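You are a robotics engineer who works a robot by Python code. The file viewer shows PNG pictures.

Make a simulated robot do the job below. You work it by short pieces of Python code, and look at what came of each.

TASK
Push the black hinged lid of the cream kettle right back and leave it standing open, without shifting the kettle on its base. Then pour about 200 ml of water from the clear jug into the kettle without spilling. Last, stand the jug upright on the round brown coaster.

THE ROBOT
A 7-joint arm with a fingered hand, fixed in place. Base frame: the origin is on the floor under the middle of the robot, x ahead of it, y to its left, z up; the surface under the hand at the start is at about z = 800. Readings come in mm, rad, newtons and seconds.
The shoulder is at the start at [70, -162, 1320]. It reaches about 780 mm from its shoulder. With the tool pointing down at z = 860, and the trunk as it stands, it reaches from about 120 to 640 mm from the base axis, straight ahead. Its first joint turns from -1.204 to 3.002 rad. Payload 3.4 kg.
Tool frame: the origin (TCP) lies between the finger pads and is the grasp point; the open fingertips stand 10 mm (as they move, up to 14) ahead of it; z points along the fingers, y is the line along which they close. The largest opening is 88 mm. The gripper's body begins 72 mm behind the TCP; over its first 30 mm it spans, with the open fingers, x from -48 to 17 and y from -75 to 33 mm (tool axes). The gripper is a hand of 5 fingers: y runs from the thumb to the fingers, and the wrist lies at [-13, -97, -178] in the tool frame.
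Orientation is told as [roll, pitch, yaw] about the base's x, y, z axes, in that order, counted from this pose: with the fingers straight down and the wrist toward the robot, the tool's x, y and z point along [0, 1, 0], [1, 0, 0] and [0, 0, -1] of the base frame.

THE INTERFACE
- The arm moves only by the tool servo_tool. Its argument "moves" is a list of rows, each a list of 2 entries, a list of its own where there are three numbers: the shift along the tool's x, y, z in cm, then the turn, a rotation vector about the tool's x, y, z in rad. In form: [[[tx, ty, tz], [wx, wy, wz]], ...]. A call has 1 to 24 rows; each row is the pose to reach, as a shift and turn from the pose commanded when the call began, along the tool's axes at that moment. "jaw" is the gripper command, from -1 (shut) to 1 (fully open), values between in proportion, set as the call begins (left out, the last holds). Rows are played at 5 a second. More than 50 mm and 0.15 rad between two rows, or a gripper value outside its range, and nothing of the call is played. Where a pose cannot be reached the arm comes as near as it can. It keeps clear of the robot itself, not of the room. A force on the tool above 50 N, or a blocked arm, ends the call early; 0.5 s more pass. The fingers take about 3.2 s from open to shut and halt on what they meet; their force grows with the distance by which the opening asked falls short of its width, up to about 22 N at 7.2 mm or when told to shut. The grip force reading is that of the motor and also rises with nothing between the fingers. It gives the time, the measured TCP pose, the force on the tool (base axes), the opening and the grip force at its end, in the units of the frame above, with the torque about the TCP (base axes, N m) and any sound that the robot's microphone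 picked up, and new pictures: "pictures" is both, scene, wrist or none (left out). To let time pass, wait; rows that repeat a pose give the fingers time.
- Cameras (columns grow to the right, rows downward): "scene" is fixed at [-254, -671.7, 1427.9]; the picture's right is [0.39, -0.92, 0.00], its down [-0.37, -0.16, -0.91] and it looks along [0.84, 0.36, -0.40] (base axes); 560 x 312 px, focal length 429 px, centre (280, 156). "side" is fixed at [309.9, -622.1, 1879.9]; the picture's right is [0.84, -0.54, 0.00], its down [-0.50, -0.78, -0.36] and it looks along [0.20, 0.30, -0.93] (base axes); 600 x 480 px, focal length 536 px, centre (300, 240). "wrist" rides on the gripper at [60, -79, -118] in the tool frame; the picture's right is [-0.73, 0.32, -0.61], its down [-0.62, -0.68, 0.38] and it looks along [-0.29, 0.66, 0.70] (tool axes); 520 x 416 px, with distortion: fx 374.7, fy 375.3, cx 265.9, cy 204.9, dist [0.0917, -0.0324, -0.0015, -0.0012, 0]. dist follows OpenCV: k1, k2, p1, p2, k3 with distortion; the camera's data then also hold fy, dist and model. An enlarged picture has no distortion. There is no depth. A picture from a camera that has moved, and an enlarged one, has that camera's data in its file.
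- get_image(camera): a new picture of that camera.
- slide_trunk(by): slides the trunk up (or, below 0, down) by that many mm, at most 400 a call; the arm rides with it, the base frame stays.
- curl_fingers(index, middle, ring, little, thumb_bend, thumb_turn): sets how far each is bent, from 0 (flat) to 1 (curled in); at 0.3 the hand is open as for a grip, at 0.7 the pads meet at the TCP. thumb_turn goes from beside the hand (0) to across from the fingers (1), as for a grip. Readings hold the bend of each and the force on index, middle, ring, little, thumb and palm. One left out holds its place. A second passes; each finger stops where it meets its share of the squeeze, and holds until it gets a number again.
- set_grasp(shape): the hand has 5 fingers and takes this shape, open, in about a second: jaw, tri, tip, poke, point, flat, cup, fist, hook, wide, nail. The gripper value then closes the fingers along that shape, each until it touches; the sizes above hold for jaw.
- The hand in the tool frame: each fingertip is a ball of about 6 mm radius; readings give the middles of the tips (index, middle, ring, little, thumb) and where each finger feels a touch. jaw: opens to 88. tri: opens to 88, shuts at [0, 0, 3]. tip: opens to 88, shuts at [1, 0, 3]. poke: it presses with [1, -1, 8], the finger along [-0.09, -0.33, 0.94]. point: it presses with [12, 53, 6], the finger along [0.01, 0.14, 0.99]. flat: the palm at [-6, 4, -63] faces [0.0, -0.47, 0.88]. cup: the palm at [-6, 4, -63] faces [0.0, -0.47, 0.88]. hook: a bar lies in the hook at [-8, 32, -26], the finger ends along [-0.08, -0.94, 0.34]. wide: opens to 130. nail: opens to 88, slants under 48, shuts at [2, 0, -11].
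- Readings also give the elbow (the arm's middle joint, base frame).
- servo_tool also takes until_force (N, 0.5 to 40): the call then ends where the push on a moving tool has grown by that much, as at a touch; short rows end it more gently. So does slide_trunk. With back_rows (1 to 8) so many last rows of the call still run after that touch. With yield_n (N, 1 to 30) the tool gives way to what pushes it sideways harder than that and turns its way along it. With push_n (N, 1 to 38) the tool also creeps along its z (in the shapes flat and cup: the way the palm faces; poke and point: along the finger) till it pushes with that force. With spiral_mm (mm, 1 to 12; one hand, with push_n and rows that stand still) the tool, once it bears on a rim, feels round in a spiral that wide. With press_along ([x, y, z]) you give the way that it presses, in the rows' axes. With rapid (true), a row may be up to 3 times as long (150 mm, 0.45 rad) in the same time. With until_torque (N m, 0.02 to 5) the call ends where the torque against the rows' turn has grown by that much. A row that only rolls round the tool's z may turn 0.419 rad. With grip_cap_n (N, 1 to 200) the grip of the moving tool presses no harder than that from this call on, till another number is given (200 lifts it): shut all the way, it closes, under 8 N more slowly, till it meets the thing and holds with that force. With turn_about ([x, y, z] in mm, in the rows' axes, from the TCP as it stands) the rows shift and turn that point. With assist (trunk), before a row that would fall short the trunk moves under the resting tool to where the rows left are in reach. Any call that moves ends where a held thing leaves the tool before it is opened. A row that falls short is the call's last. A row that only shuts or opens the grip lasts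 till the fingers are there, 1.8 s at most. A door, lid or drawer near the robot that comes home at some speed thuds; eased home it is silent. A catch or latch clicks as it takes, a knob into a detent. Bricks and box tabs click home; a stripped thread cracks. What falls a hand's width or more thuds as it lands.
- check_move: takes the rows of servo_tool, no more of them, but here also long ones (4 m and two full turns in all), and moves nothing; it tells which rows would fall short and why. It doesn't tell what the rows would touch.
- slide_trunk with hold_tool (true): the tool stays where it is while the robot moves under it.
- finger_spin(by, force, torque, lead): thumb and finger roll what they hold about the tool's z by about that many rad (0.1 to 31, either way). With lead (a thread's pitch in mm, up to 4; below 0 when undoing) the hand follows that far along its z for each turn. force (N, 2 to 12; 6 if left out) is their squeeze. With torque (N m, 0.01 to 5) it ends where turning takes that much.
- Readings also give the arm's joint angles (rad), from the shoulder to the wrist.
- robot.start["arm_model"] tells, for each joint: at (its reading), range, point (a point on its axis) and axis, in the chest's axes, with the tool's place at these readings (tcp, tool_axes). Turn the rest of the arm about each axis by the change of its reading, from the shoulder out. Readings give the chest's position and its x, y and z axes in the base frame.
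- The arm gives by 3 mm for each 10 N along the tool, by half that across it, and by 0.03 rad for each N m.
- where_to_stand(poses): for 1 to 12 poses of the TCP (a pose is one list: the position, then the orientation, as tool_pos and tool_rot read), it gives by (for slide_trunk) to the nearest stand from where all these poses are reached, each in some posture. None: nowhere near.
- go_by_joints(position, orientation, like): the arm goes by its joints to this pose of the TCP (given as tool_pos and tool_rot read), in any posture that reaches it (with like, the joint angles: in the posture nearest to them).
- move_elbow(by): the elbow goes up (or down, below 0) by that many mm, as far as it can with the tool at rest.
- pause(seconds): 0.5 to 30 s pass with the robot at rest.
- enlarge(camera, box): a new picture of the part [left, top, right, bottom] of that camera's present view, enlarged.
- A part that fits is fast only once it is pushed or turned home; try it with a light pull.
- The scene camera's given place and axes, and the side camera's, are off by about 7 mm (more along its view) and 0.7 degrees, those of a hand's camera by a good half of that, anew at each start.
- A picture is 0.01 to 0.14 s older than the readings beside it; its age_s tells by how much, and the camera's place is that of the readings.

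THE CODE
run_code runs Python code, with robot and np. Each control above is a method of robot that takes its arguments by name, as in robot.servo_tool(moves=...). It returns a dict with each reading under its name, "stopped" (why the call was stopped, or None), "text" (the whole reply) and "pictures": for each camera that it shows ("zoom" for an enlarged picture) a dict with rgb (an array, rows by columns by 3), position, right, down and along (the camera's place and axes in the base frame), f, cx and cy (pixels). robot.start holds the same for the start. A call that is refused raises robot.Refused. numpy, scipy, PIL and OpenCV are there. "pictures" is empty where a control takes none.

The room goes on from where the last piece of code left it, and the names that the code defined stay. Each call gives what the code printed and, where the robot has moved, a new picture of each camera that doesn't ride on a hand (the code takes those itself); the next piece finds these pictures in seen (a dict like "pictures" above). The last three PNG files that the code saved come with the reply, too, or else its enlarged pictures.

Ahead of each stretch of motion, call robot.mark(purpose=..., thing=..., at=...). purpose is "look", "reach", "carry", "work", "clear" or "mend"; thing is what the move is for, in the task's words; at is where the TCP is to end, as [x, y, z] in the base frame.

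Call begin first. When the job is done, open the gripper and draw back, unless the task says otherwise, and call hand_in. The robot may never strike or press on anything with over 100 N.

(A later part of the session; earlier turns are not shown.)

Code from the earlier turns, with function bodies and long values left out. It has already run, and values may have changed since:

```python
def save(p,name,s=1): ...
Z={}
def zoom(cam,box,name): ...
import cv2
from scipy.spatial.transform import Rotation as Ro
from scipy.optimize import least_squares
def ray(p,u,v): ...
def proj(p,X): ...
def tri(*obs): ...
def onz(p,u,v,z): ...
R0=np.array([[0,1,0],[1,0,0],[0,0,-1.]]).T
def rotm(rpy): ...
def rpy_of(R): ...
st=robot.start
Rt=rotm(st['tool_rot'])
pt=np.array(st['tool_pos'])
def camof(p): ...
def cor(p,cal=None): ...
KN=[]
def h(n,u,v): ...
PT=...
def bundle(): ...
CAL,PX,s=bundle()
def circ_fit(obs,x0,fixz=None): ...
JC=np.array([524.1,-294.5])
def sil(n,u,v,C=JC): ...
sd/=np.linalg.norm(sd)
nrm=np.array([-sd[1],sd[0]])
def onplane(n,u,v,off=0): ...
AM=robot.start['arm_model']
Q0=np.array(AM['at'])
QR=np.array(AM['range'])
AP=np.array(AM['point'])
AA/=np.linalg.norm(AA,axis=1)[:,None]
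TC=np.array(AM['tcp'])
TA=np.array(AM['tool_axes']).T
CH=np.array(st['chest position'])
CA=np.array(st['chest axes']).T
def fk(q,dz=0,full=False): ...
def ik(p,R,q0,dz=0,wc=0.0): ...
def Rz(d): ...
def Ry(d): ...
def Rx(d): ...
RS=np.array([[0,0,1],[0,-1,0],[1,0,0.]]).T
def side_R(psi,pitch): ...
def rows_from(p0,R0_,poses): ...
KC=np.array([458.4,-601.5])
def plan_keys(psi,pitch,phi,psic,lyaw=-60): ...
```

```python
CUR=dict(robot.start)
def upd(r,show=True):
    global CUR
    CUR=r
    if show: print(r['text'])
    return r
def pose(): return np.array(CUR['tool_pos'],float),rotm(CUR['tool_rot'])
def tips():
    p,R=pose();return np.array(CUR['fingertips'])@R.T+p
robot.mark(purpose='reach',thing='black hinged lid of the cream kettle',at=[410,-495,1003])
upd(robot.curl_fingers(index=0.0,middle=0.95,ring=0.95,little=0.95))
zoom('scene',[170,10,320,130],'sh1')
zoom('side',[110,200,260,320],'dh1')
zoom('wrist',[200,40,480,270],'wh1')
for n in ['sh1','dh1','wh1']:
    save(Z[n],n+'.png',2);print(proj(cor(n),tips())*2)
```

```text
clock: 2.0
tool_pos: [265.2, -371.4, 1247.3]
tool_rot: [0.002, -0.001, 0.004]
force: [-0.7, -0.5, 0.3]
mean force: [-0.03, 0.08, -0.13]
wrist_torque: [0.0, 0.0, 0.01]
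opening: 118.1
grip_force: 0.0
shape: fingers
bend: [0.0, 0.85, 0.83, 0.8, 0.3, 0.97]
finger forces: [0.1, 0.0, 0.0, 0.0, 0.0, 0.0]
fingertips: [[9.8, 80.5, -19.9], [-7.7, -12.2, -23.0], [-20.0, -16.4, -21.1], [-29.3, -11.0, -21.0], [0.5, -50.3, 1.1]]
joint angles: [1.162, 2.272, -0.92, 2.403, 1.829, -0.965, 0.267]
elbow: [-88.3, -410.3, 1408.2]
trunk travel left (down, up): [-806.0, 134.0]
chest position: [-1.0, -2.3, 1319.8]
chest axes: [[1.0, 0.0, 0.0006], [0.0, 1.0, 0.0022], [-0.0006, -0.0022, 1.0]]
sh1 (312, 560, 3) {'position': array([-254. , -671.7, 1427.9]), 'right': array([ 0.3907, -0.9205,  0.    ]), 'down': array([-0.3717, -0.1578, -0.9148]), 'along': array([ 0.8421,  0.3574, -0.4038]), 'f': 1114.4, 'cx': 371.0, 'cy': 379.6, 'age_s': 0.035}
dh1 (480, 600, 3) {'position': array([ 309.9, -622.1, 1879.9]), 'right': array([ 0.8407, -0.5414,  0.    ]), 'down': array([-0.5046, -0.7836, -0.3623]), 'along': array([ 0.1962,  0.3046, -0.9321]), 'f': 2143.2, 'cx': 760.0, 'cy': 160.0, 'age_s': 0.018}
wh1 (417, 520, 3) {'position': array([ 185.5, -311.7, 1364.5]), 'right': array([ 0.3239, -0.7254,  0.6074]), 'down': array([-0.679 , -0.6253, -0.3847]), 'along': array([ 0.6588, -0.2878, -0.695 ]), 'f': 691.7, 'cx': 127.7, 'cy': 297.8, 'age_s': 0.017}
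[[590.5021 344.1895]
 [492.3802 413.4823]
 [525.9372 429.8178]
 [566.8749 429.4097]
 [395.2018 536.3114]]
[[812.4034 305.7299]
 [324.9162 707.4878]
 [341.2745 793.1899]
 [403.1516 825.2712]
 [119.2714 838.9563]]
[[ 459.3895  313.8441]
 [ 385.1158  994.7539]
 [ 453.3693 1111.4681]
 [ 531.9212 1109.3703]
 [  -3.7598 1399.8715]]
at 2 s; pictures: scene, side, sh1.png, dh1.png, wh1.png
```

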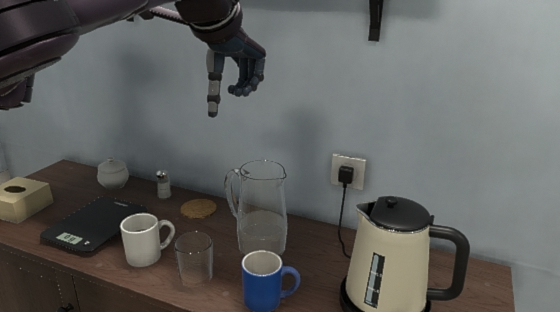

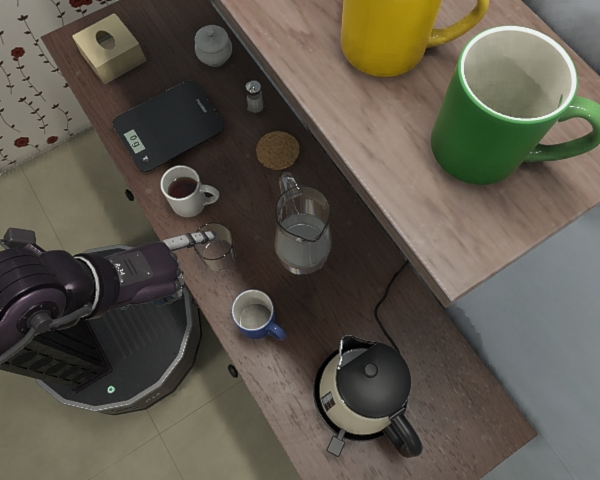

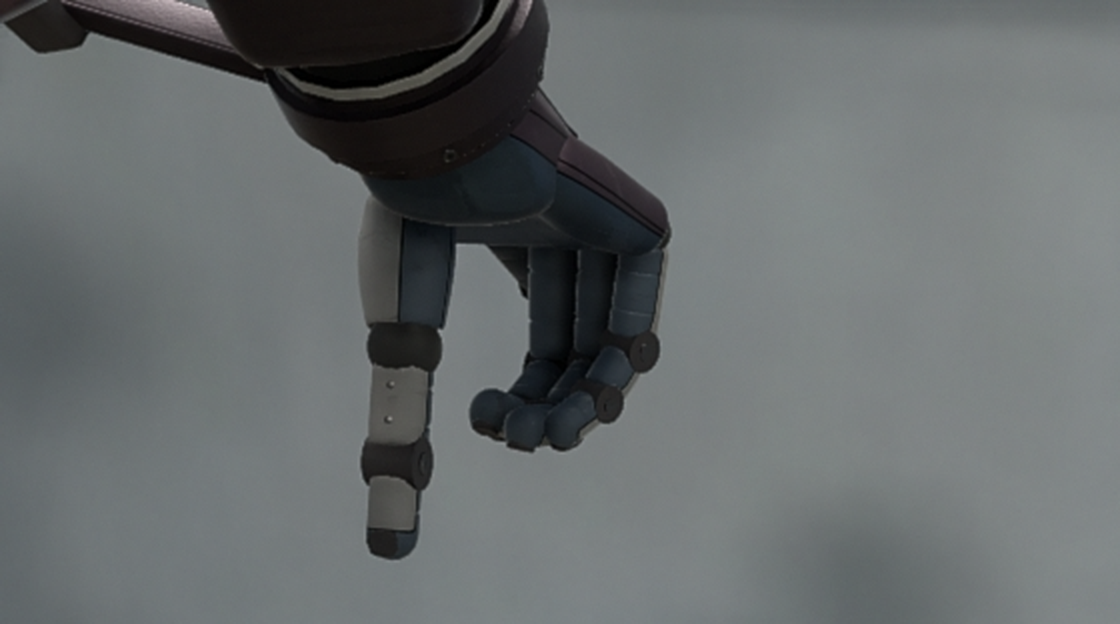

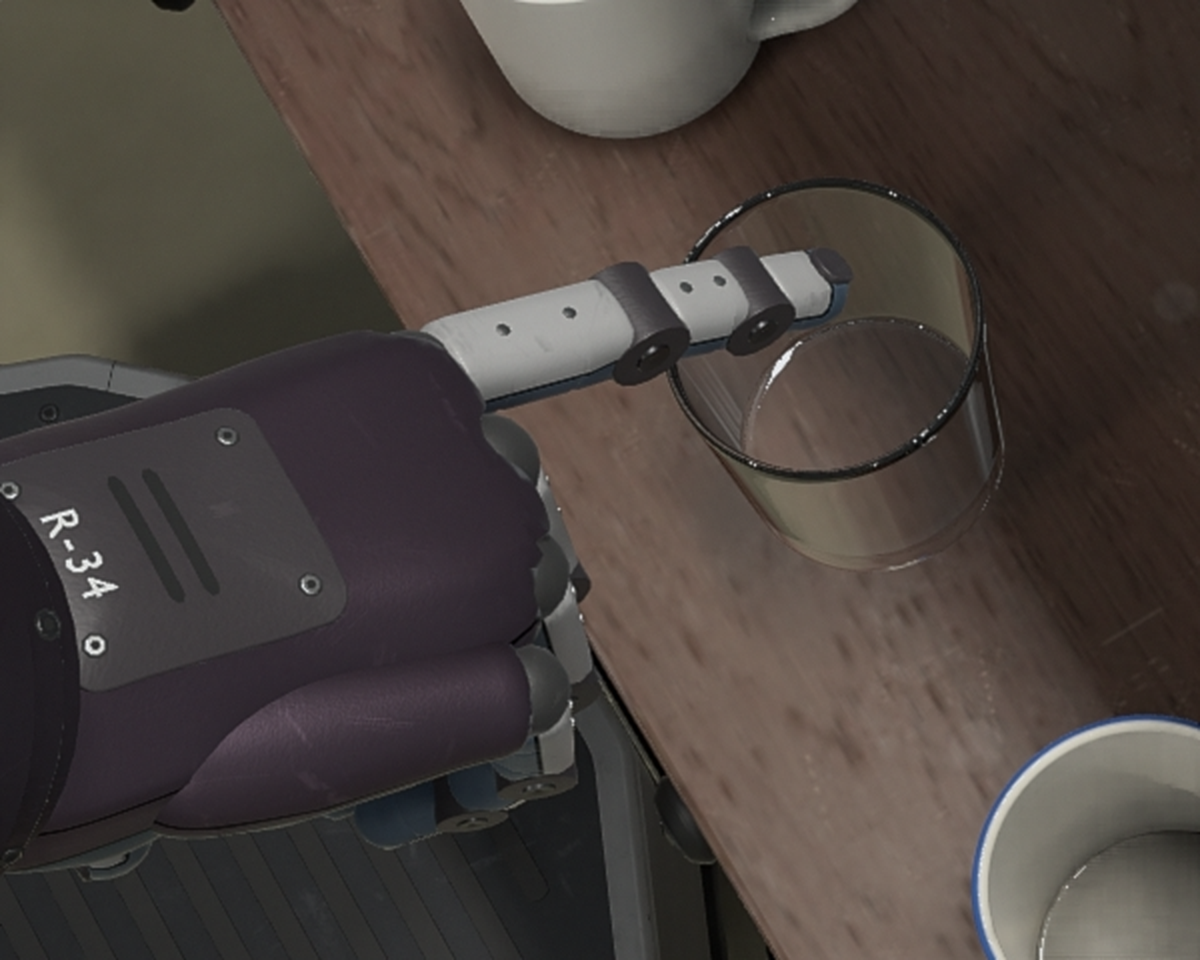

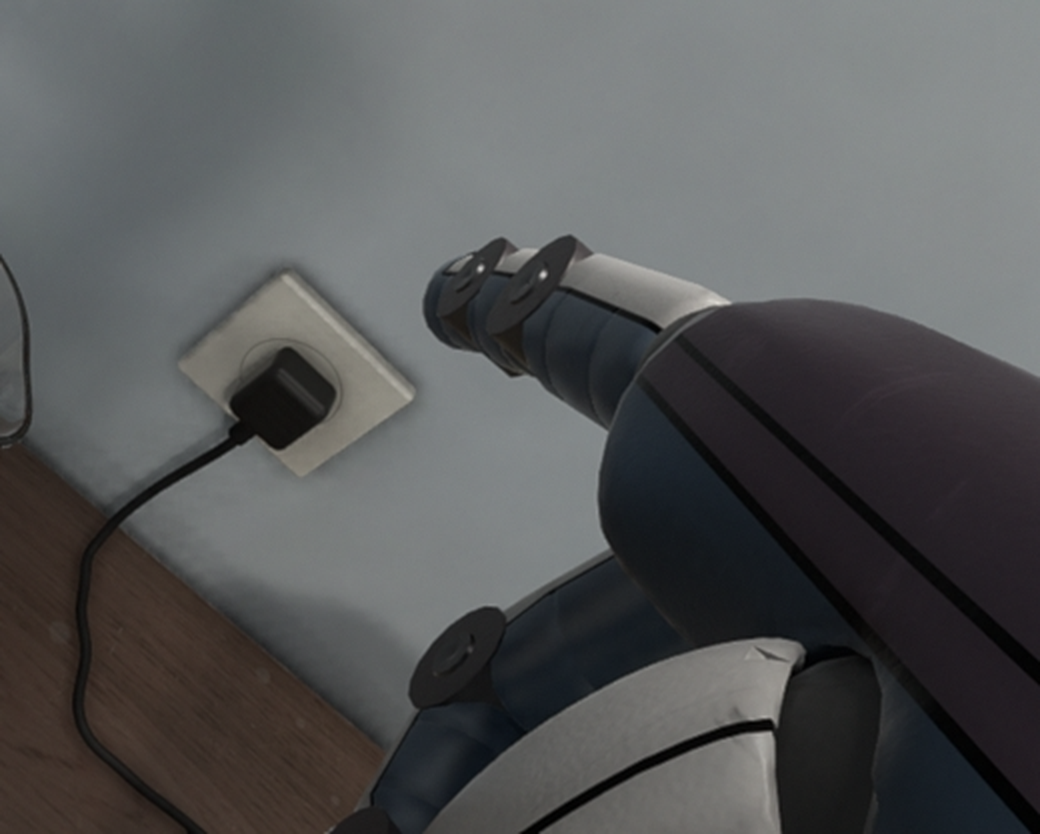

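```python
from scipy.interpolate import PchipInterpolator, CubicSpline
from scipy.spatial.transform import Slerp, RotationSpline
def ease(n):
    t=np.arange(1,n+1)/n
    return 0.5*(t-np.sin(2*np.pi*t)/(2*np.pi))*0+ (3*t**2-2*t**3)
def line(p0,Ra,p1,Rb,n,pt_tool=np.zeros(3),ctrl=None):
    a=p0+Ra@pt_tool;b=p1+Rb@pt_tool
    sl=Slerp([0,1],Ro.from_matrix([Ra,Rb]));out=[]
    for s in ease(n):
        R=sl(min(s,1)).as_matrix()
        P=a+(b-a)*s if ctrl is None else (1-s)**2*a+2*s*(1-s)*np.array(ctrl)+s*s*b
        out.append((P-R@pt_tool,R))
    return out
def steps(poses,p=None,R=None):
    if p is None: p,R=pose()
    l=[(p,R)]+list(poses)
    return max(np.linalg.norm(b[0]-a[0]) for a,b in zip(l,l[1:])),max(Ro.from_matrix(a[1].T@b[1]).magnitude() for a,b in zip(l,l[1:]))
def play(poses,**kw):
    p,R=pose()
    return upd(robot.servo_tool(moves=rows_from(p,R,poses),**kw))
def chk(poses):
    p,R=pose();t=robot.check_move(moves=rows_from(p,R,poses))['text'];print(t);return t.startswith('every')
TIP=np.array(CUR['fingertips'][0])
KN.append((tips()[0],'dh1',812/2,291/2,1.0));KN.append((tips()[0],'wh1',466/2,302/2,1.0))
Rl=Rz(-62)@Ry(8)@R0
fd=Rl@np.array([0,0.88,0.47]);fd/=np.linalg.norm(fd);print(fd)
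TIN=np.array([467,-561,1002.])
hov=TIN-45*fd;print(hov)
p,R=pose()
P=line(p,R,hov-Rl@TIP,Rl,14,TIP,ctrl=hov+[-35,60,110])
print(steps(P))
if chk(P+[(TIN-Rl@TIP,Rl),(np.array([460,-610,1080])-Rl@TIP,Rl),(np.array([460,-700,1090])-Rl@TIP,Rl)]):
    robot.mark(purpose='reach',thing='black hinged lid of the cream kettle',at=(TIN-Rl@TIP).round().tolist())
    play(P);print(tips())
    zoom('scene',[335,175,435,231],'s1')
    zoom('side',[300,300,400,380],'d1')
    zoom('wrist',[220,70,420,230],'w1')
    T1=tips()
    for n in ['s1','d1','w1']:
        save(Z[n],n+'.png',2);print(proj(cor(n),[tips()[0],PX['lidnear'],PX['lidfar'],PX['knob']])*2)
```

```text
[ 0.3793 -0.7134 -0.5893]
[ 449.9316 -528.899  1028.5178]
(np.float64(29.940005132150677), 0.11643055212294852)
every row is in reach
fingertips at the last pose, as now bent (base frame): [[459.0, -700.0, 1090.0], [400.0, -627.0, 1107.0], [388.0, -629.0, 1105.0], [382.0, -638.0, 1104.0], [389.0, -588.0, 1088.0]]
clock: 5.9
tool_pos: [402.6, -461.1, 1019.9]
tool_rot: [0.001, 0.137, -1.085]
force: [0.0, 0.0, 0.5]
wrist_torque: [-0.01, 0.01, 0.02]
opening: 117.9
grip_force: 0.1
shape: fingers
bend: [0.0, 0.95, 0.95, 0.95, 0.3, 0.97]
finger forces: [0.0, 0.1, 0.0, 0.0, 0.0, 0.1]
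fingertips: [[9.8, 80.5, -19.9], [-8.1, -10.3, -40.8], [-19.8, -11.8, -45.1], [-28.7, -10.8, -48.5], [0.5, -50.3, 1.1]]
joint angles: [0.833, 1.482, -1.169, 1.855, 0.878, -1.258, 1.637]
elbow: [119.4, -467.6, 1290.6]
joints allow a turn about the tool's z of: [0.175, -0.873]
trunk travel left (down, up): [-806.0, 134.0]
chest position: [-0.2, -4.3, 1320.3]
chest axes: [[1.0, 0.0, -0.0001], [0.0, 1.0, 0.0025], [0.0001, -0.0025, 1.0]]
[[ 449.7525 -529.4575 1028.6292]
 [ 393.2381 -460.8045 1061.7164]
 [ 382.4676 -465.4733 1066.1693]
 [ 375.2731 -470.916  1069.3921]
 [ 379.7074 -416.6696 1025.6804]]
s1 (312, 560, 3) {'position': array([-254. , -671.7, 1427.9]), 'right': array([ 0.3907, -0.9205,  0.    ]), 'down': array([-0.3717, -0.1578, -0.9148]), 'along': array([ 0.8421,  0.3574, -0.4038]), 'f': 2388.0, 'cx': -305.0, 'cy': -105.9, 'age_s': 0.03}
d1 (480, 600, 3) {'position': array([ 309.9, -622.1, 1879.9]), 'right': array([ 0.8407, -0.5414,  0.    ]), 'down': array([-0.5046, -0.7836, -0.3623]), 'along': array([ 0.1962,  0.3046, -0.9321]), 'f': 3214.8, 'cx': 0.0, 'cy': -360.0, 'age_s': 0.046}
w1 (417, 520, 3) {'position': array([ 426.3, -377.9, 1145.4]), 'right': array([-0.4535, -0.696 ,  0.5568]), 'down': array([-0.8912,  0.3514, -0.2867]), 'along': array([ 0.0038, -0.6263, -0.7796]), 'f': 984.2, 'cx': 120.3, 'cy': 350.0, 'age_s': 0.045}
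[[260.2173 277.7418]
 [381.2031 481.2133]
 [488.5431 243.9163]
 [630.8731 283.3455]]
[[526.0106 506.1186]
 [444.8142 839.9306]
 [943.3024 510.6673]
 [846.272  842.3235]]
[[ 543.8762  292.2436]
 [ 752.2222  557.1933]
 [ 429.8103 -130.576 ]
 [ 890.9911   62.0621]]
at 6 s; pictures: scene, side, s1.png, d1.png, w1.png
```

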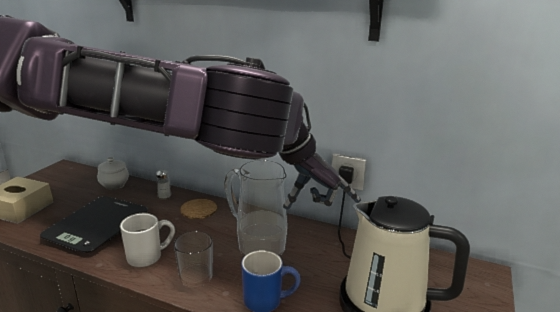

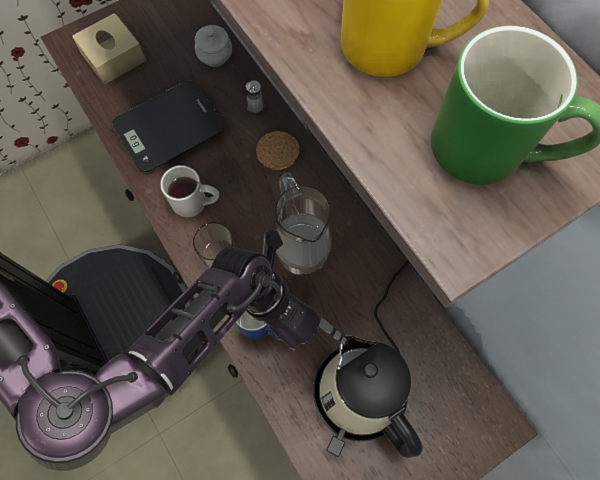

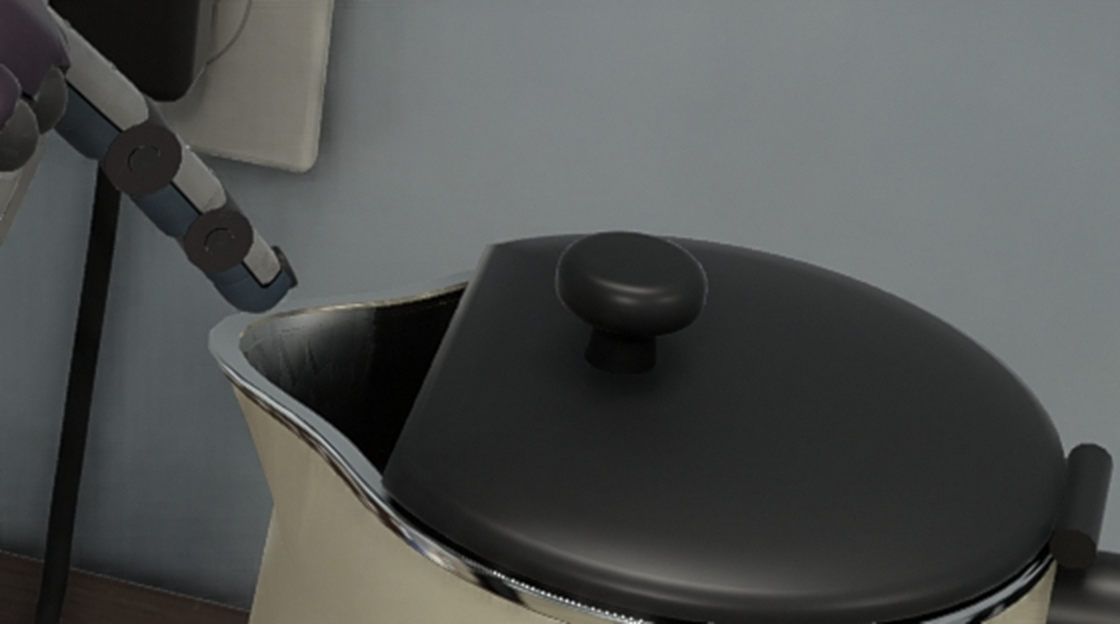

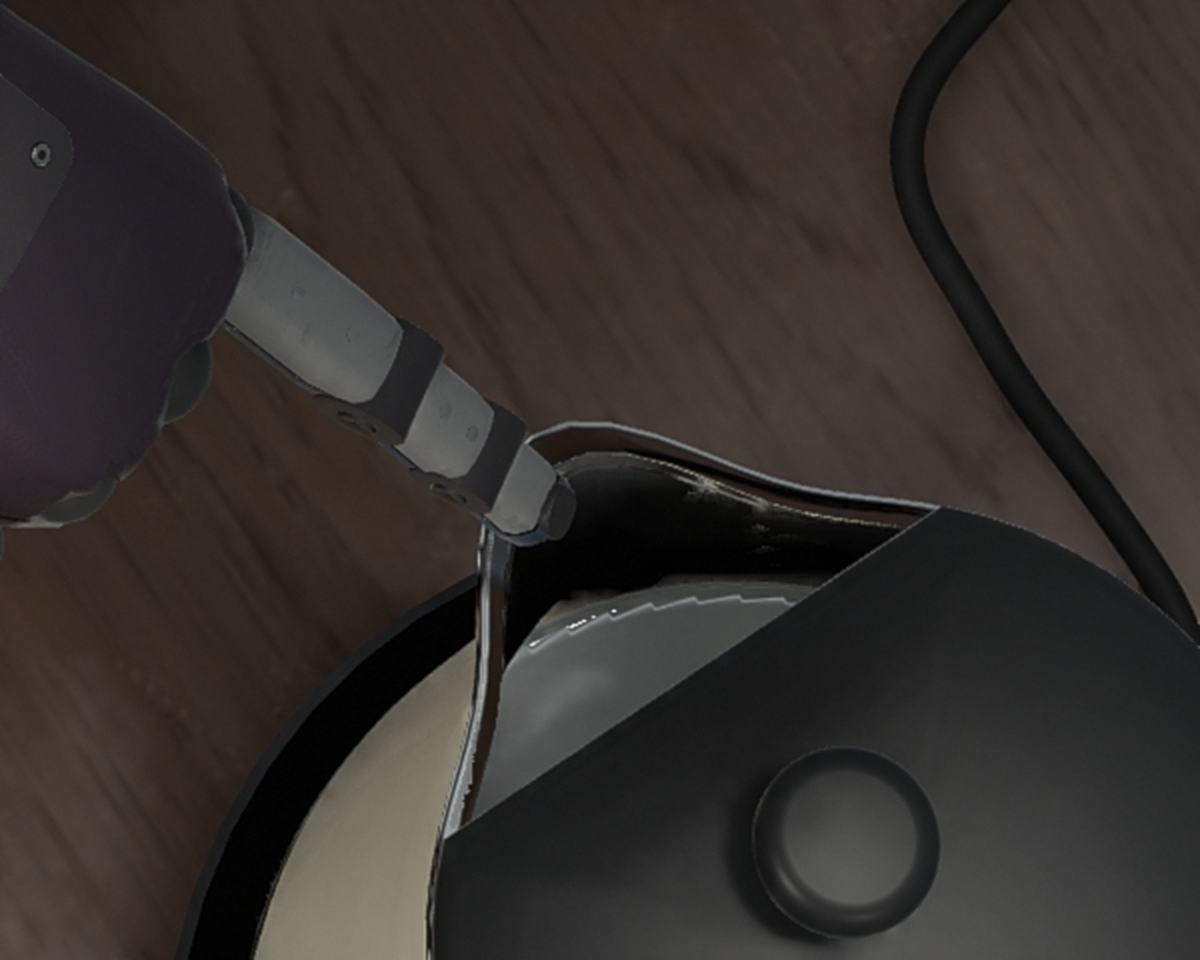

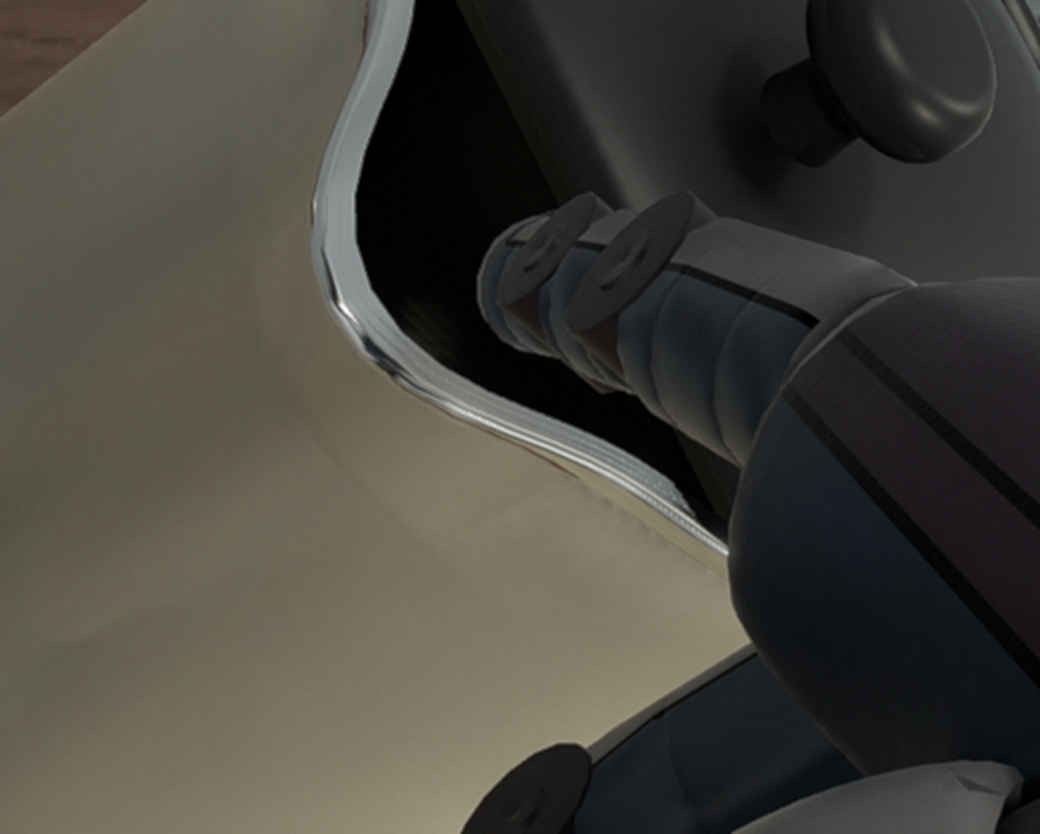

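```python
KN.append((T1[0],'s1',256/2,275/2,0.8));KN.append((T1[0],'d1',524/2,497/2,0.8))
PT['knob'].append(h('w1',900,65))
CAL,PX,s=bundle()
def ony(p,u,v,y):
    o,d=ray(p,u,v);return (o+d*(y-o[1])/d[1]).round(1)
for u,v in [(460,0),(548,190),(680,440),(720,530),(510,0),(610,190)]: print(ony(cor('w1'),u/2,v/2,PX['lidnear'][1]-.3))
print('rim inner',[onz(cor('w1'),u/2,v/2,1012) for u,v in [(410,30),(370,130),(355,210),(385,305),(470,380),(580,430),(680,490)]])
print('rim inner side',[onz(cor('d1'),u/2,v/2,1012) for u,v in [(900,527),(780,510),(680,468),(610,453),(565,462),(510,560),(503,670),(478,800)]])
```

```text
cost 24.705695220440383 51 zt 800.2941956839876 2.272820316289216
[[-3.1792 -1.0482  0.3916 -0.0031 -0.     -0.015 ]
 [ 0.1891  2.85   -5.2211 -0.0005 -0.0027  0.002 ]
 [ 1.823  -2.8752  5.7639  0.0002  0.0001 -0.0002]]
sockTL [ 692.  -408.6 1003.5] [3.1 1.1 2.1]
sockBL [ 691.6 -408.7  921.5] [3.1 1.2 2.4]
sockBR [ 696.2 -491.1  917.6] [3.  1.1 2.3]
t1 [ 639.1 -378.4  800.3] [2.  1.2 2.3]
t2 [ 456.9 -215.3  800.3] [1.9 1.6 2.3]
t3 [544.1 -29.1 800.3] [2.5 2.3 2.3]
lidfar [ 497.8 -560.  1017.1] [1.1 0.8 1.3]
lidnear [ 417.4 -559.3 1014.3] [1.  0.7 1.3]
gTL [ 396.4 -577.6  960.3] [1.  0.8 1.4]
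gTR [ 391.7 -599.7  960.3] [1.1 0.8 1.4]
gBL [ 385.9 -572.6  850. ] [1.6 0.9 2. ]
coaster [609.2 -57.  804.9] [2.8 2.4 2.9]
blue [ 361.1 -371.8  895.1] [1.1 0.9 1.5]
knob [ 457.8 -589.4 1037.1] [0.7 0.7 0.8]
hingeN [ 443.7 -664.1 1014.3] [1.2 0.9 1.4]
hingeF [ 471.7 -664.1 1014.3] [1.2 0.9 1.4]
[ 485.4 -559.6 1012.2]
[ 463.  -559.6 1011.2]
[ 432.4 -559.6 1011.7]
[ 421.8 -559.6 1011. ]
[ 481.8 -559.6 1017.9]
[ 459.1 -559.6 1018.2]
rim inner [array([ 483.4, -550. , 1012. ]), array([ 474.1, -537.1, 1012. ]), array([ 466.7, -529.7, 1012. ]), array([ 456.8, -527.4, 1012. ]), array([ 446.9, -533.5, 1012. ]), array([ 437.8, -545.1, 1012. ]), array([ 427.6, -555.3, 1012. ])]
rim inner side [array([ 492.8, -558.3, 1012. ]), array([ 480.5, -547.6, 1012. ]), array([ 472.4, -535.6, 1012. ]), array([ 465.6, -528.8, 1012. ]), array([ 459.7, -526.4, 1012. ]), array([ 446. , -533.3, 1012. ]), array([ 436.9, -544.9, 1012. ]), array([ 424.4, -557.3, 1012. ])]
at 6 s; pictures: none, as the robot has not moved
```

```python
t0=tips()[0]
c0=np.array([458.5,-545.0,1011.5])
way=np.array([t0,c0-14*fd+[0,0,1.5],c0-5*fd,c0+5*fd,c0+14*fd,c0+21*fd+[0,-0.5,0.5]])
def resample(way,step):
    d=np.r_[0,np.cumsum(np.linalg.norm(np.diff(way,axis=0),axis=1))]
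    n=int(np.ceil(d[-1]/step));return PchipInterpolator(d,way)(np.linspace(0,d[-1],n+1)[1:])
P=[(t-Rl@TIP,Rl) for t in resample(way,3.2)]
print(len(P),way)
play(P,until_force=2.0);print(tips()[0])
zoom('scene',[335,175,435,231],'s2')
zoom('wrist',[220,70,420,230],'w2')
for n in ['s2','w2']: save(Z[n],n+'.png',2)
```

```text
15 [[ 449.7525 -529.4575 1028.6292]
 [ 453.1898 -535.013  1021.25  ]
 [ 456.6035 -541.4332 1014.4464]
 [ 460.3965 -548.5668 1008.5536]
 [ 463.8102 -554.987  1003.25  ]
 [ 466.4653 -560.4805  999.625 ]]
clock: 8.3
tool_pos: [410.3, -474.4, 1005.4]
tool_rot: [0.001, 0.137, -1.085]
force: [0.1, 0.9, 0.1]
wrist_torque: [-0.01, 0.03, 0.01]
opening: 120.2
grip_force: 0.0
shape: fingers
bend: [0.0, 0.95, 0.95, 0.95, 0.3, 0.97]
finger forces: [0.0, 0.0, 0.1, 0.2, 0.0, 0.1]
fingertips: [[9.8, 82.1, -22.6], [-8.1, -10.3, -40.8], [-19.8, -11.8, -45.1], [-28.7, -10.8, -48.5], [0.5, -50.3, 1.1]]
joint angles: [0.817, 1.452, -1.175, 1.766, 0.873, -1.206, 1.597]
elbow: [121.3, -464.9, 1284.4]
joints allow a turn about the tool's z of: [0.175, -0.873]
trunk travel left (down, up): [-806.0, 134.0]
chest position: [-0.2, -4.3, 1320.3]
chest axes: [[1.0, 0.0, -0.0002], [0.0, 1.0, 0.0026], [0.0002, -0.0026, 1.0]]
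stopped in row 9: the force on the tool changed by as much as was asked; the commanded pose now lies on the row's line, as far along as the tool got
[ 458.3623 -544.4865 1016.5854]
s2 (312, 560, 3) {'position': array([-254. , -671.7, 1427.9]), 'right': array([ 0.3907, -0.9205,  0.    ]), 'down': array([-0.3717, -0.1578, -0.9148]), 'along': array([ 0.8421,  0.3574, -0.4038]), 'f': 2388.0, 'cx': -305.0, 'cy': -105.9, 'age_s': 0.031}
w2 (417, 520, 3) {'position': array([ 434.9, -391.8, 1132.9]), 'right': array([-0.4552, -0.6956,  0.5557]), 'down': array([-0.8904,  0.3523, -0.2885]), 'along': array([ 0.0049, -0.626 , -0.7798]), 'f': 984.2, 'cx': 120.3, 'cy': 350.0, 'age_s': 0.046}
at 8 s; pictures: scene, side, s2.png, w2.png
```

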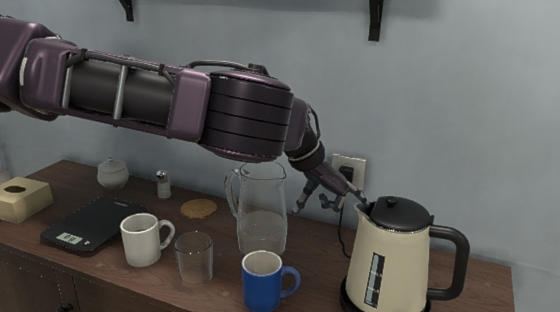

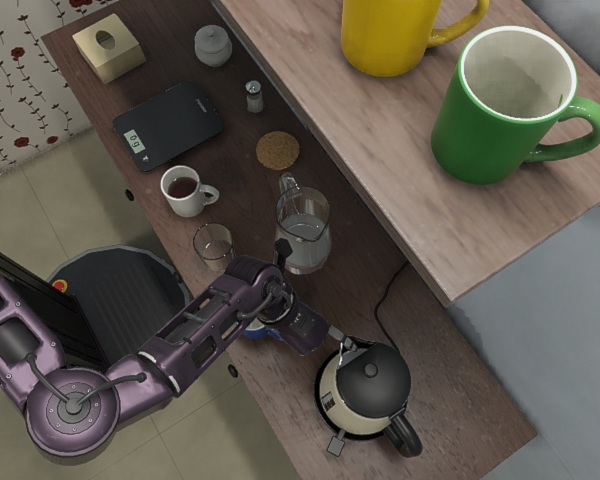

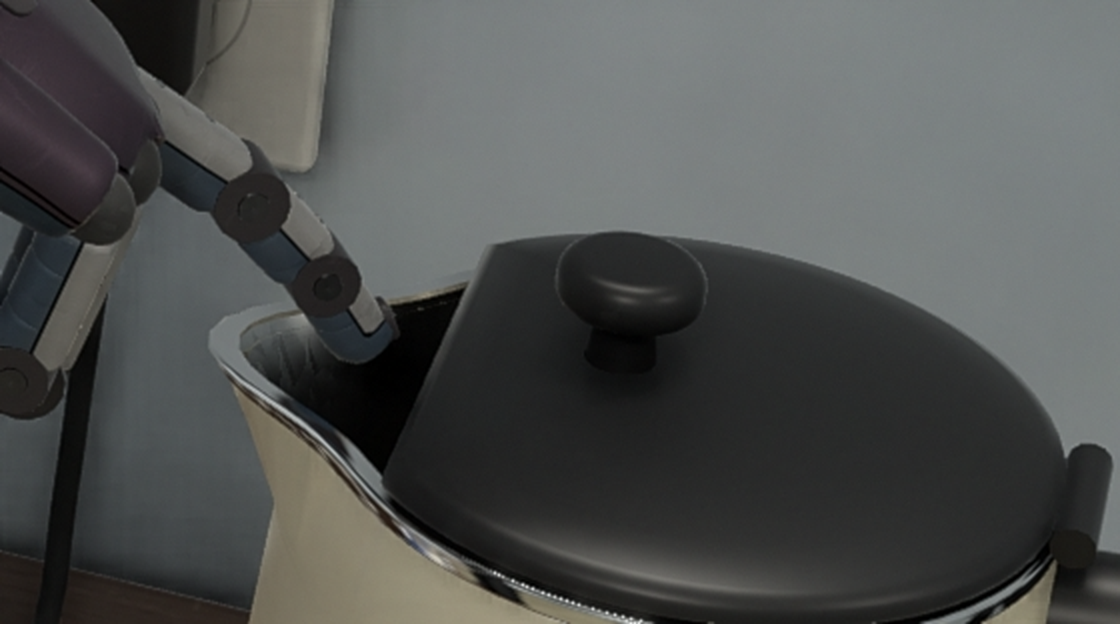

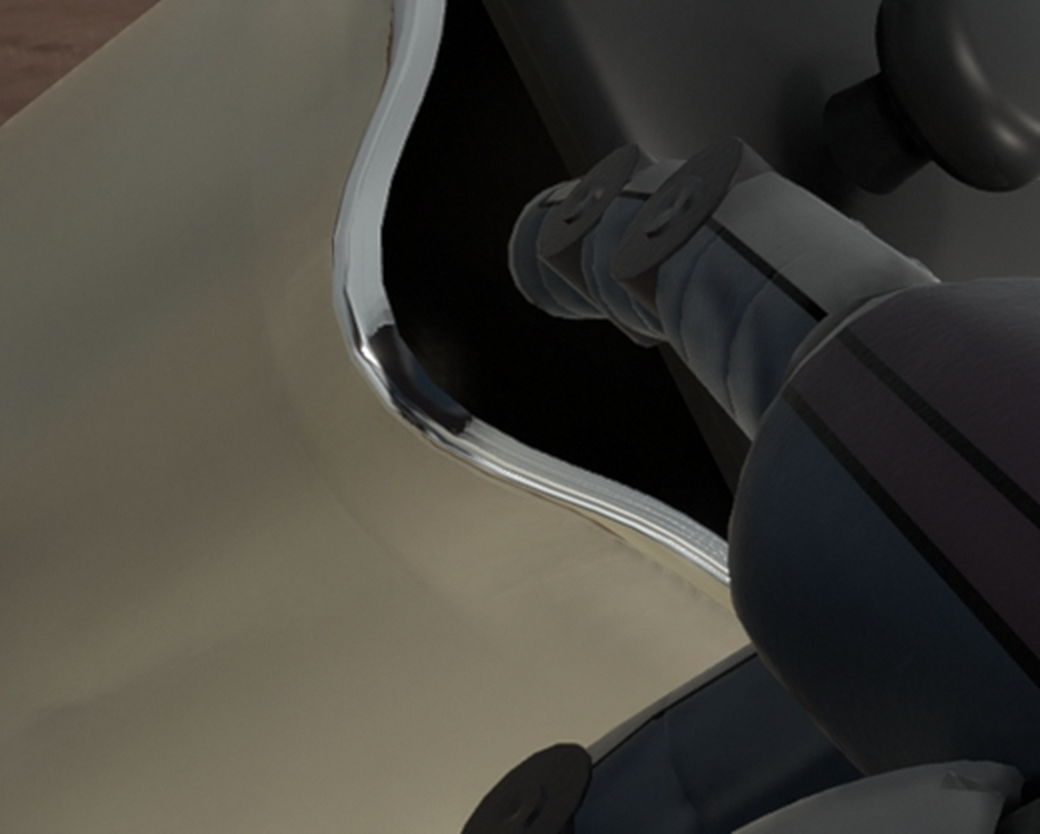

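```python
p,R=pose()
way=np.array([[0,0,0],[0,-2,0.6],[0,-6,0.4],[0,-9,-0.3],[0,-15,-0.3]])
P=[(p+d,R) for d in resample(way,1.3)]
r=play(P,until_force=1.8);print(tips()[0])
zoom('scene',[335,175,435,231],'s3')
zoom('wrist',[220,70,420,230],'w3')
zoom('side',[300,300,400,380],'d3')
for n in ['s3','w3','d3']: save(Z[n],n+'.png',2)
```

```text
clock: 9.6
tool_pos: [409.8, -476.5, 1005.5]
tool_rot: [0.0, 0.137, -1.085]
force: [-0.5, -0.8, -0.4]
wrist_torque: [-0.04, -0.02, 0.0]
opening: 121.1
grip_force: 0.1
shape: fingers
bend: [0.0, 0.95, 0.95, 0.95, 0.3, 0.97]
finger forces: [0.1, 0.0, 0.1, 0.0, 0.0, 0.1]
fingertips: [[10.2, 82.7, -23.9], [-8.1, -10.3, -40.8], [-19.8, -11.8, -45.1], [-28.7, -10.8, -48.5], [0.5, -50.3, 1.1]]
joint angles: [0.815, 1.454, -1.175, 1.759, 0.876, -1.199, 1.59]
elbow: [121.3, -464.9, 1284.4]
joints allow a turn about the tool's z of: [0.175, -0.873]
trunk travel left (down, up): [-806.0, 134.0]
chest position: [-0.2, -4.4, 1320.3]
chest axes: [[1.0, 0.0, -0.0001], [0.0, 1.0, 0.0026], [0.0001, -0.0026, 1.0]]
stopped in row 4: the force on the tool changed by as much as was asked; the commanded pose now lies on the row's line, as far along as the tool got
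[ 458.5958 -547.0706 1017.8816]
s3 (312, 560, 3) {'position': array([-254. , -671.7, 1427.9]), 'right': array([ 0.3907, -0.9205,  0.    ]), 'down': array([-0.3717, -0.1578, -0.9148]), 'along': array([ 0.8421,  0.3574, -0.4038]), 'f': 2388.0, 'cx': -305.0, 'cy': -105.9, 'age_s': 0.022}
w3 (417, 520, 3) {'position': array([ 434.5, -393.4, 1132.3]), 'right': array([-0.4544, -0.695 ,  0.5573]), 'down': array([-0.8908,  0.3532, -0.2859]), 'along': array([ 0.0018, -0.6263, -0.7796]), 'f': 984.2, 'cx': 120.3, 'cy': 350.0, 'age_s': 0.036}
d3 (480, 600, 3) {'position': array([ 309.9, -622.1, 1879.9]), 'right': array([ 0.8407, -0.5414,  0.    ]), 'down': array([-0.5046, -0.7836, -0.3623]), 'along': array([ 0.1962,  0.3046, -0.9321]), 'f': 3214.8, 'cx': 0.0, 'cy': -360.0, 'age_s': 0.038}
at 10 s; pictures: scene, side, s3.png, w3.png, d3.png
```

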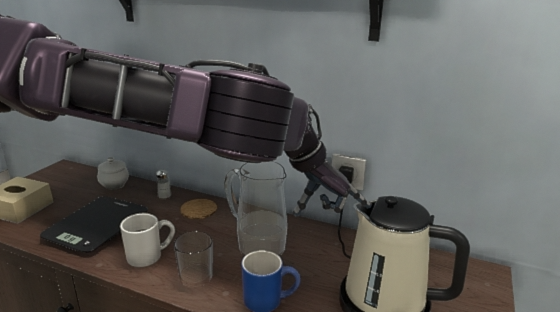

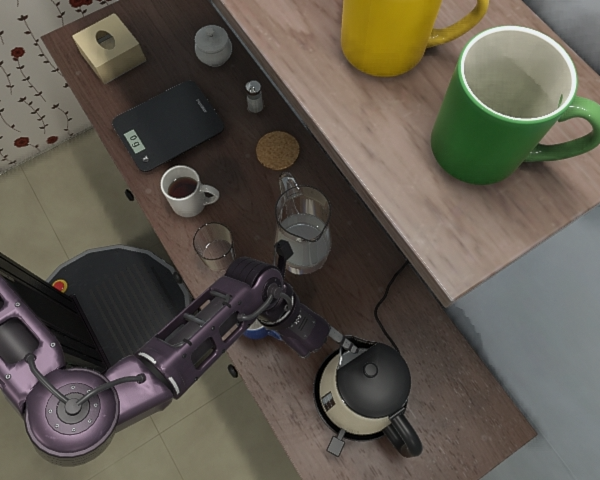

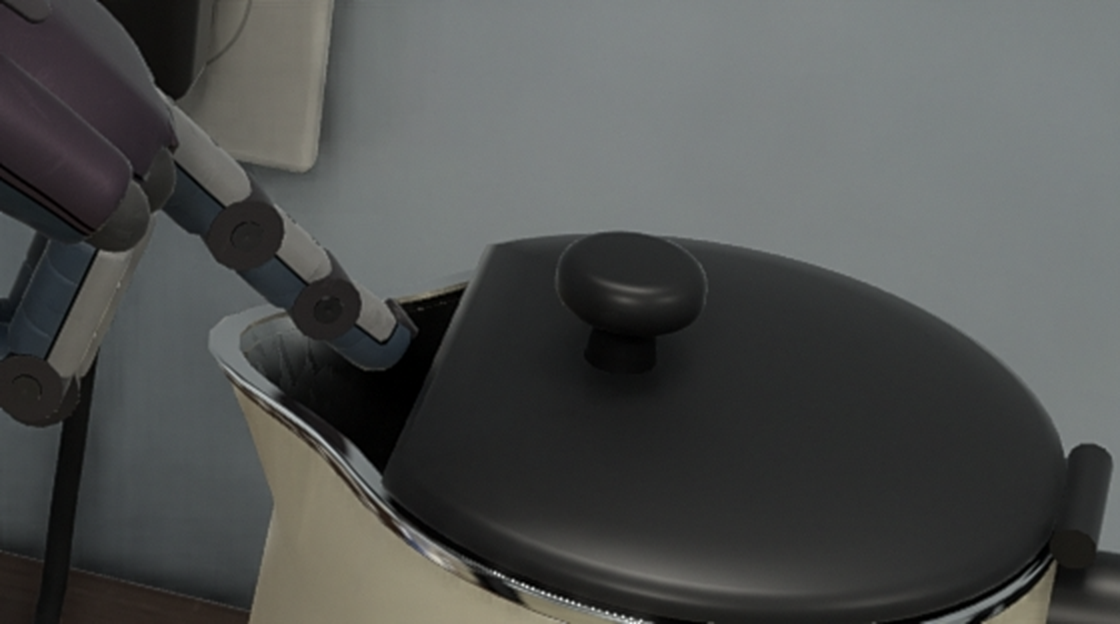

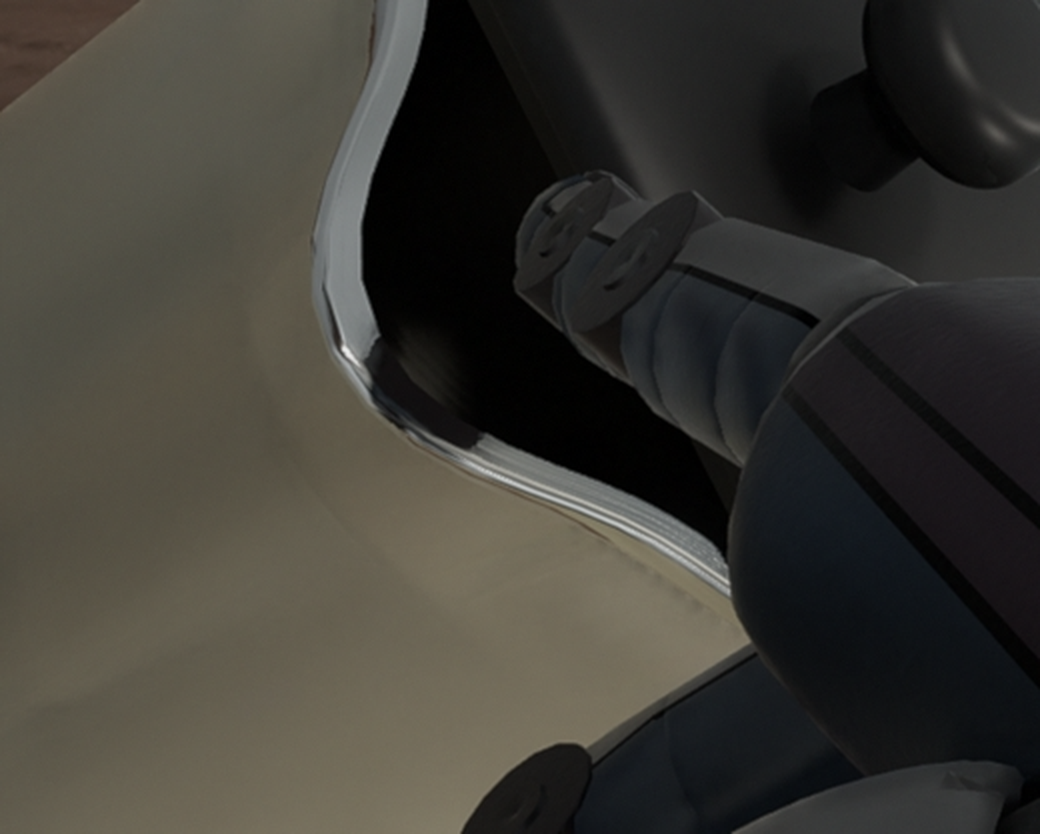

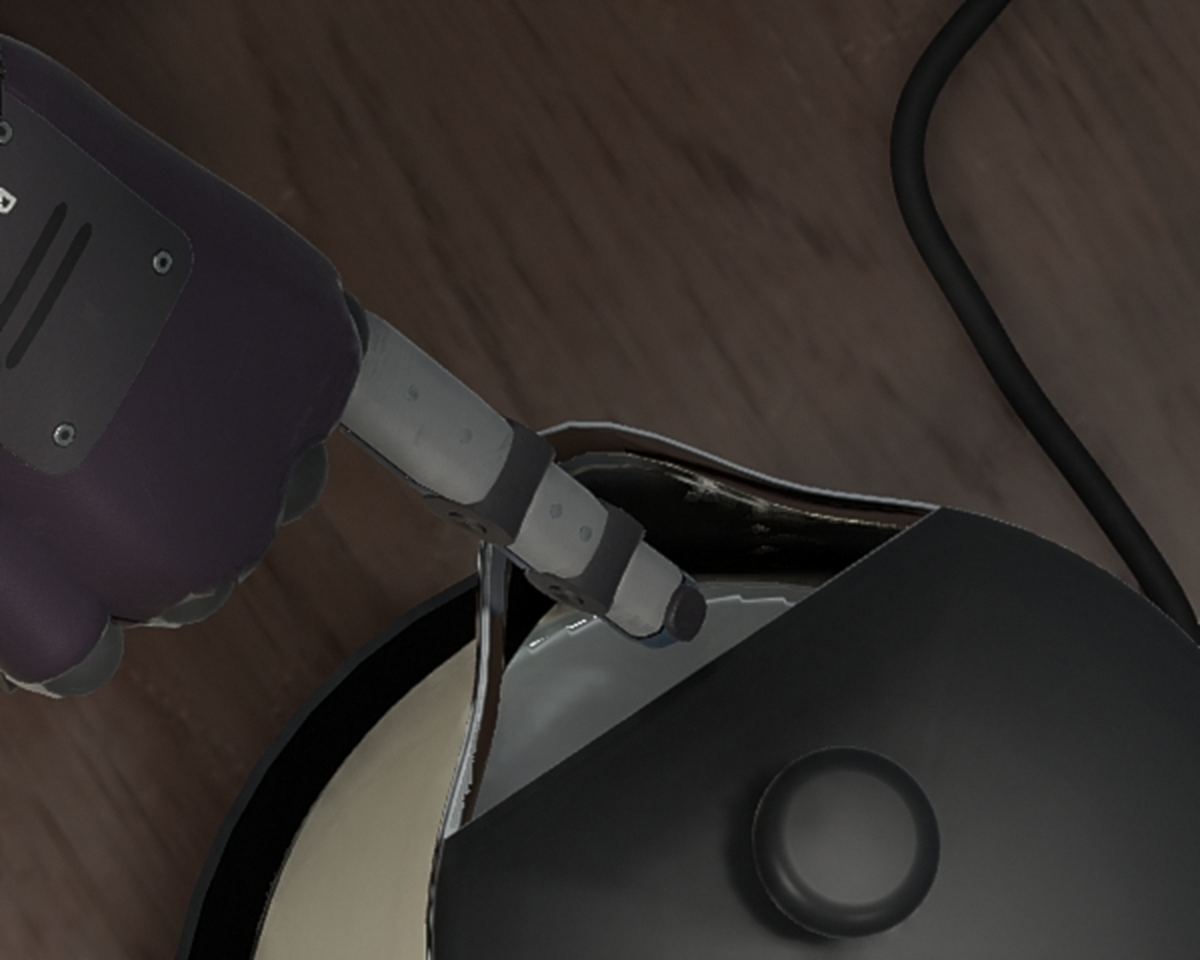

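```python
upd(robot.pause(seconds=0.6));print(tips()[0]);print(CUR.keys())
zoom('scene',[335,175,435,231],'s4')
zoom('wrist',[220,70,420,230],'w4')
for n in ['s4','w4']: save(Z[n],n+'.png',2);print(proj(cor(n),tips()[0])*2)
print(tri((cor('s3'),376/2,337/2),(cor('d3'),660/2,600/2)))
```

```text
clock: 10.2
tool_pos: [410.5, -477.0, 1005.9]
tool_rot: [0.001, 0.137, -1.085]
force: [0.6, -1.0, -0.8]
mean force: [-0.11, -0.33, 0.36]
wrist_torque: [0.0, 0.01, 0.0]
opening: 122.3
grip_force: 0.0
shape: fingers
bend: [0.0, 0.95, 0.95, 0.95, 0.3, 0.97]
finger forces: [0.1, 0.1, 0.0, 0.0, 0.0, 0.0]
fingertips: [[10.2, 83.9, -24.2], [-8.1, -10.3, -40.8], [-19.8, -11.8, -45.1], [-28.7, -10.8, -48.5], [0.5, -50.3, 1.1]]
joint angles: [0.815, 1.454, -1.173, 1.758, 0.876, -1.199, 1.588]
elbow: [121.3, -464.9, 1284.4]
trunk travel left (down, up): [-806.0, 134.0]
chest position: [-0.2, -4.3, 1320.3]
chest axes: [[1.0, 0.0, -0.0002], [0.0, 1.0, 0.0026], [0.0002, -0.0026, 1.0]]
[ 459.8492 -548.6706 1018.425 ]
dict_keys(['stopped', 'text', 'clock', 'tool_pos', 'tool_rot', 'force', 'mean force', 'wrist_torque', 'opening', 'grip_force', 'shape', 'bend', 'finger forces', 'fingertips', 'joint angles', 'elbow', 'trunk travel left (down, up)', 'chest position', 'chest axes', 'pictures'])
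s4 (312, 560, 3) {'position': array([-254. , -671.7, 1427.9]), 'right': array([ 0.3907, -0.9205,  0.    ]), 'down': array([-0.3717, -0.1578, -0.9148]), 'along': array([ 0.8421,  0.3574, -0.4038]), 'f': 2388.0, 'cx': -305.0, 'cy': -105.9, 'age_s': 0.023}
w4 (417, 520, 3) {'position': array([ 435. , -393.4, 1132.6]), 'right': array([-0.4547, -0.6951,  0.5569]), 'down': array([-0.8906,  0.3534, -0.2862]), 'along': array([ 0.002 , -0.626 , -0.7798]), 'f': 984.2, 'cx': 120.3, 'cy': 350.0, 'age_s': 0.038}
[[377.292  323.8685]]
[[580.9738 248.5819]]
(array([ 459.1, -549. , 1016.3]), [0.1, 0.1])
at 10 s; pictures: scene, side, s4.png, w4.png
```

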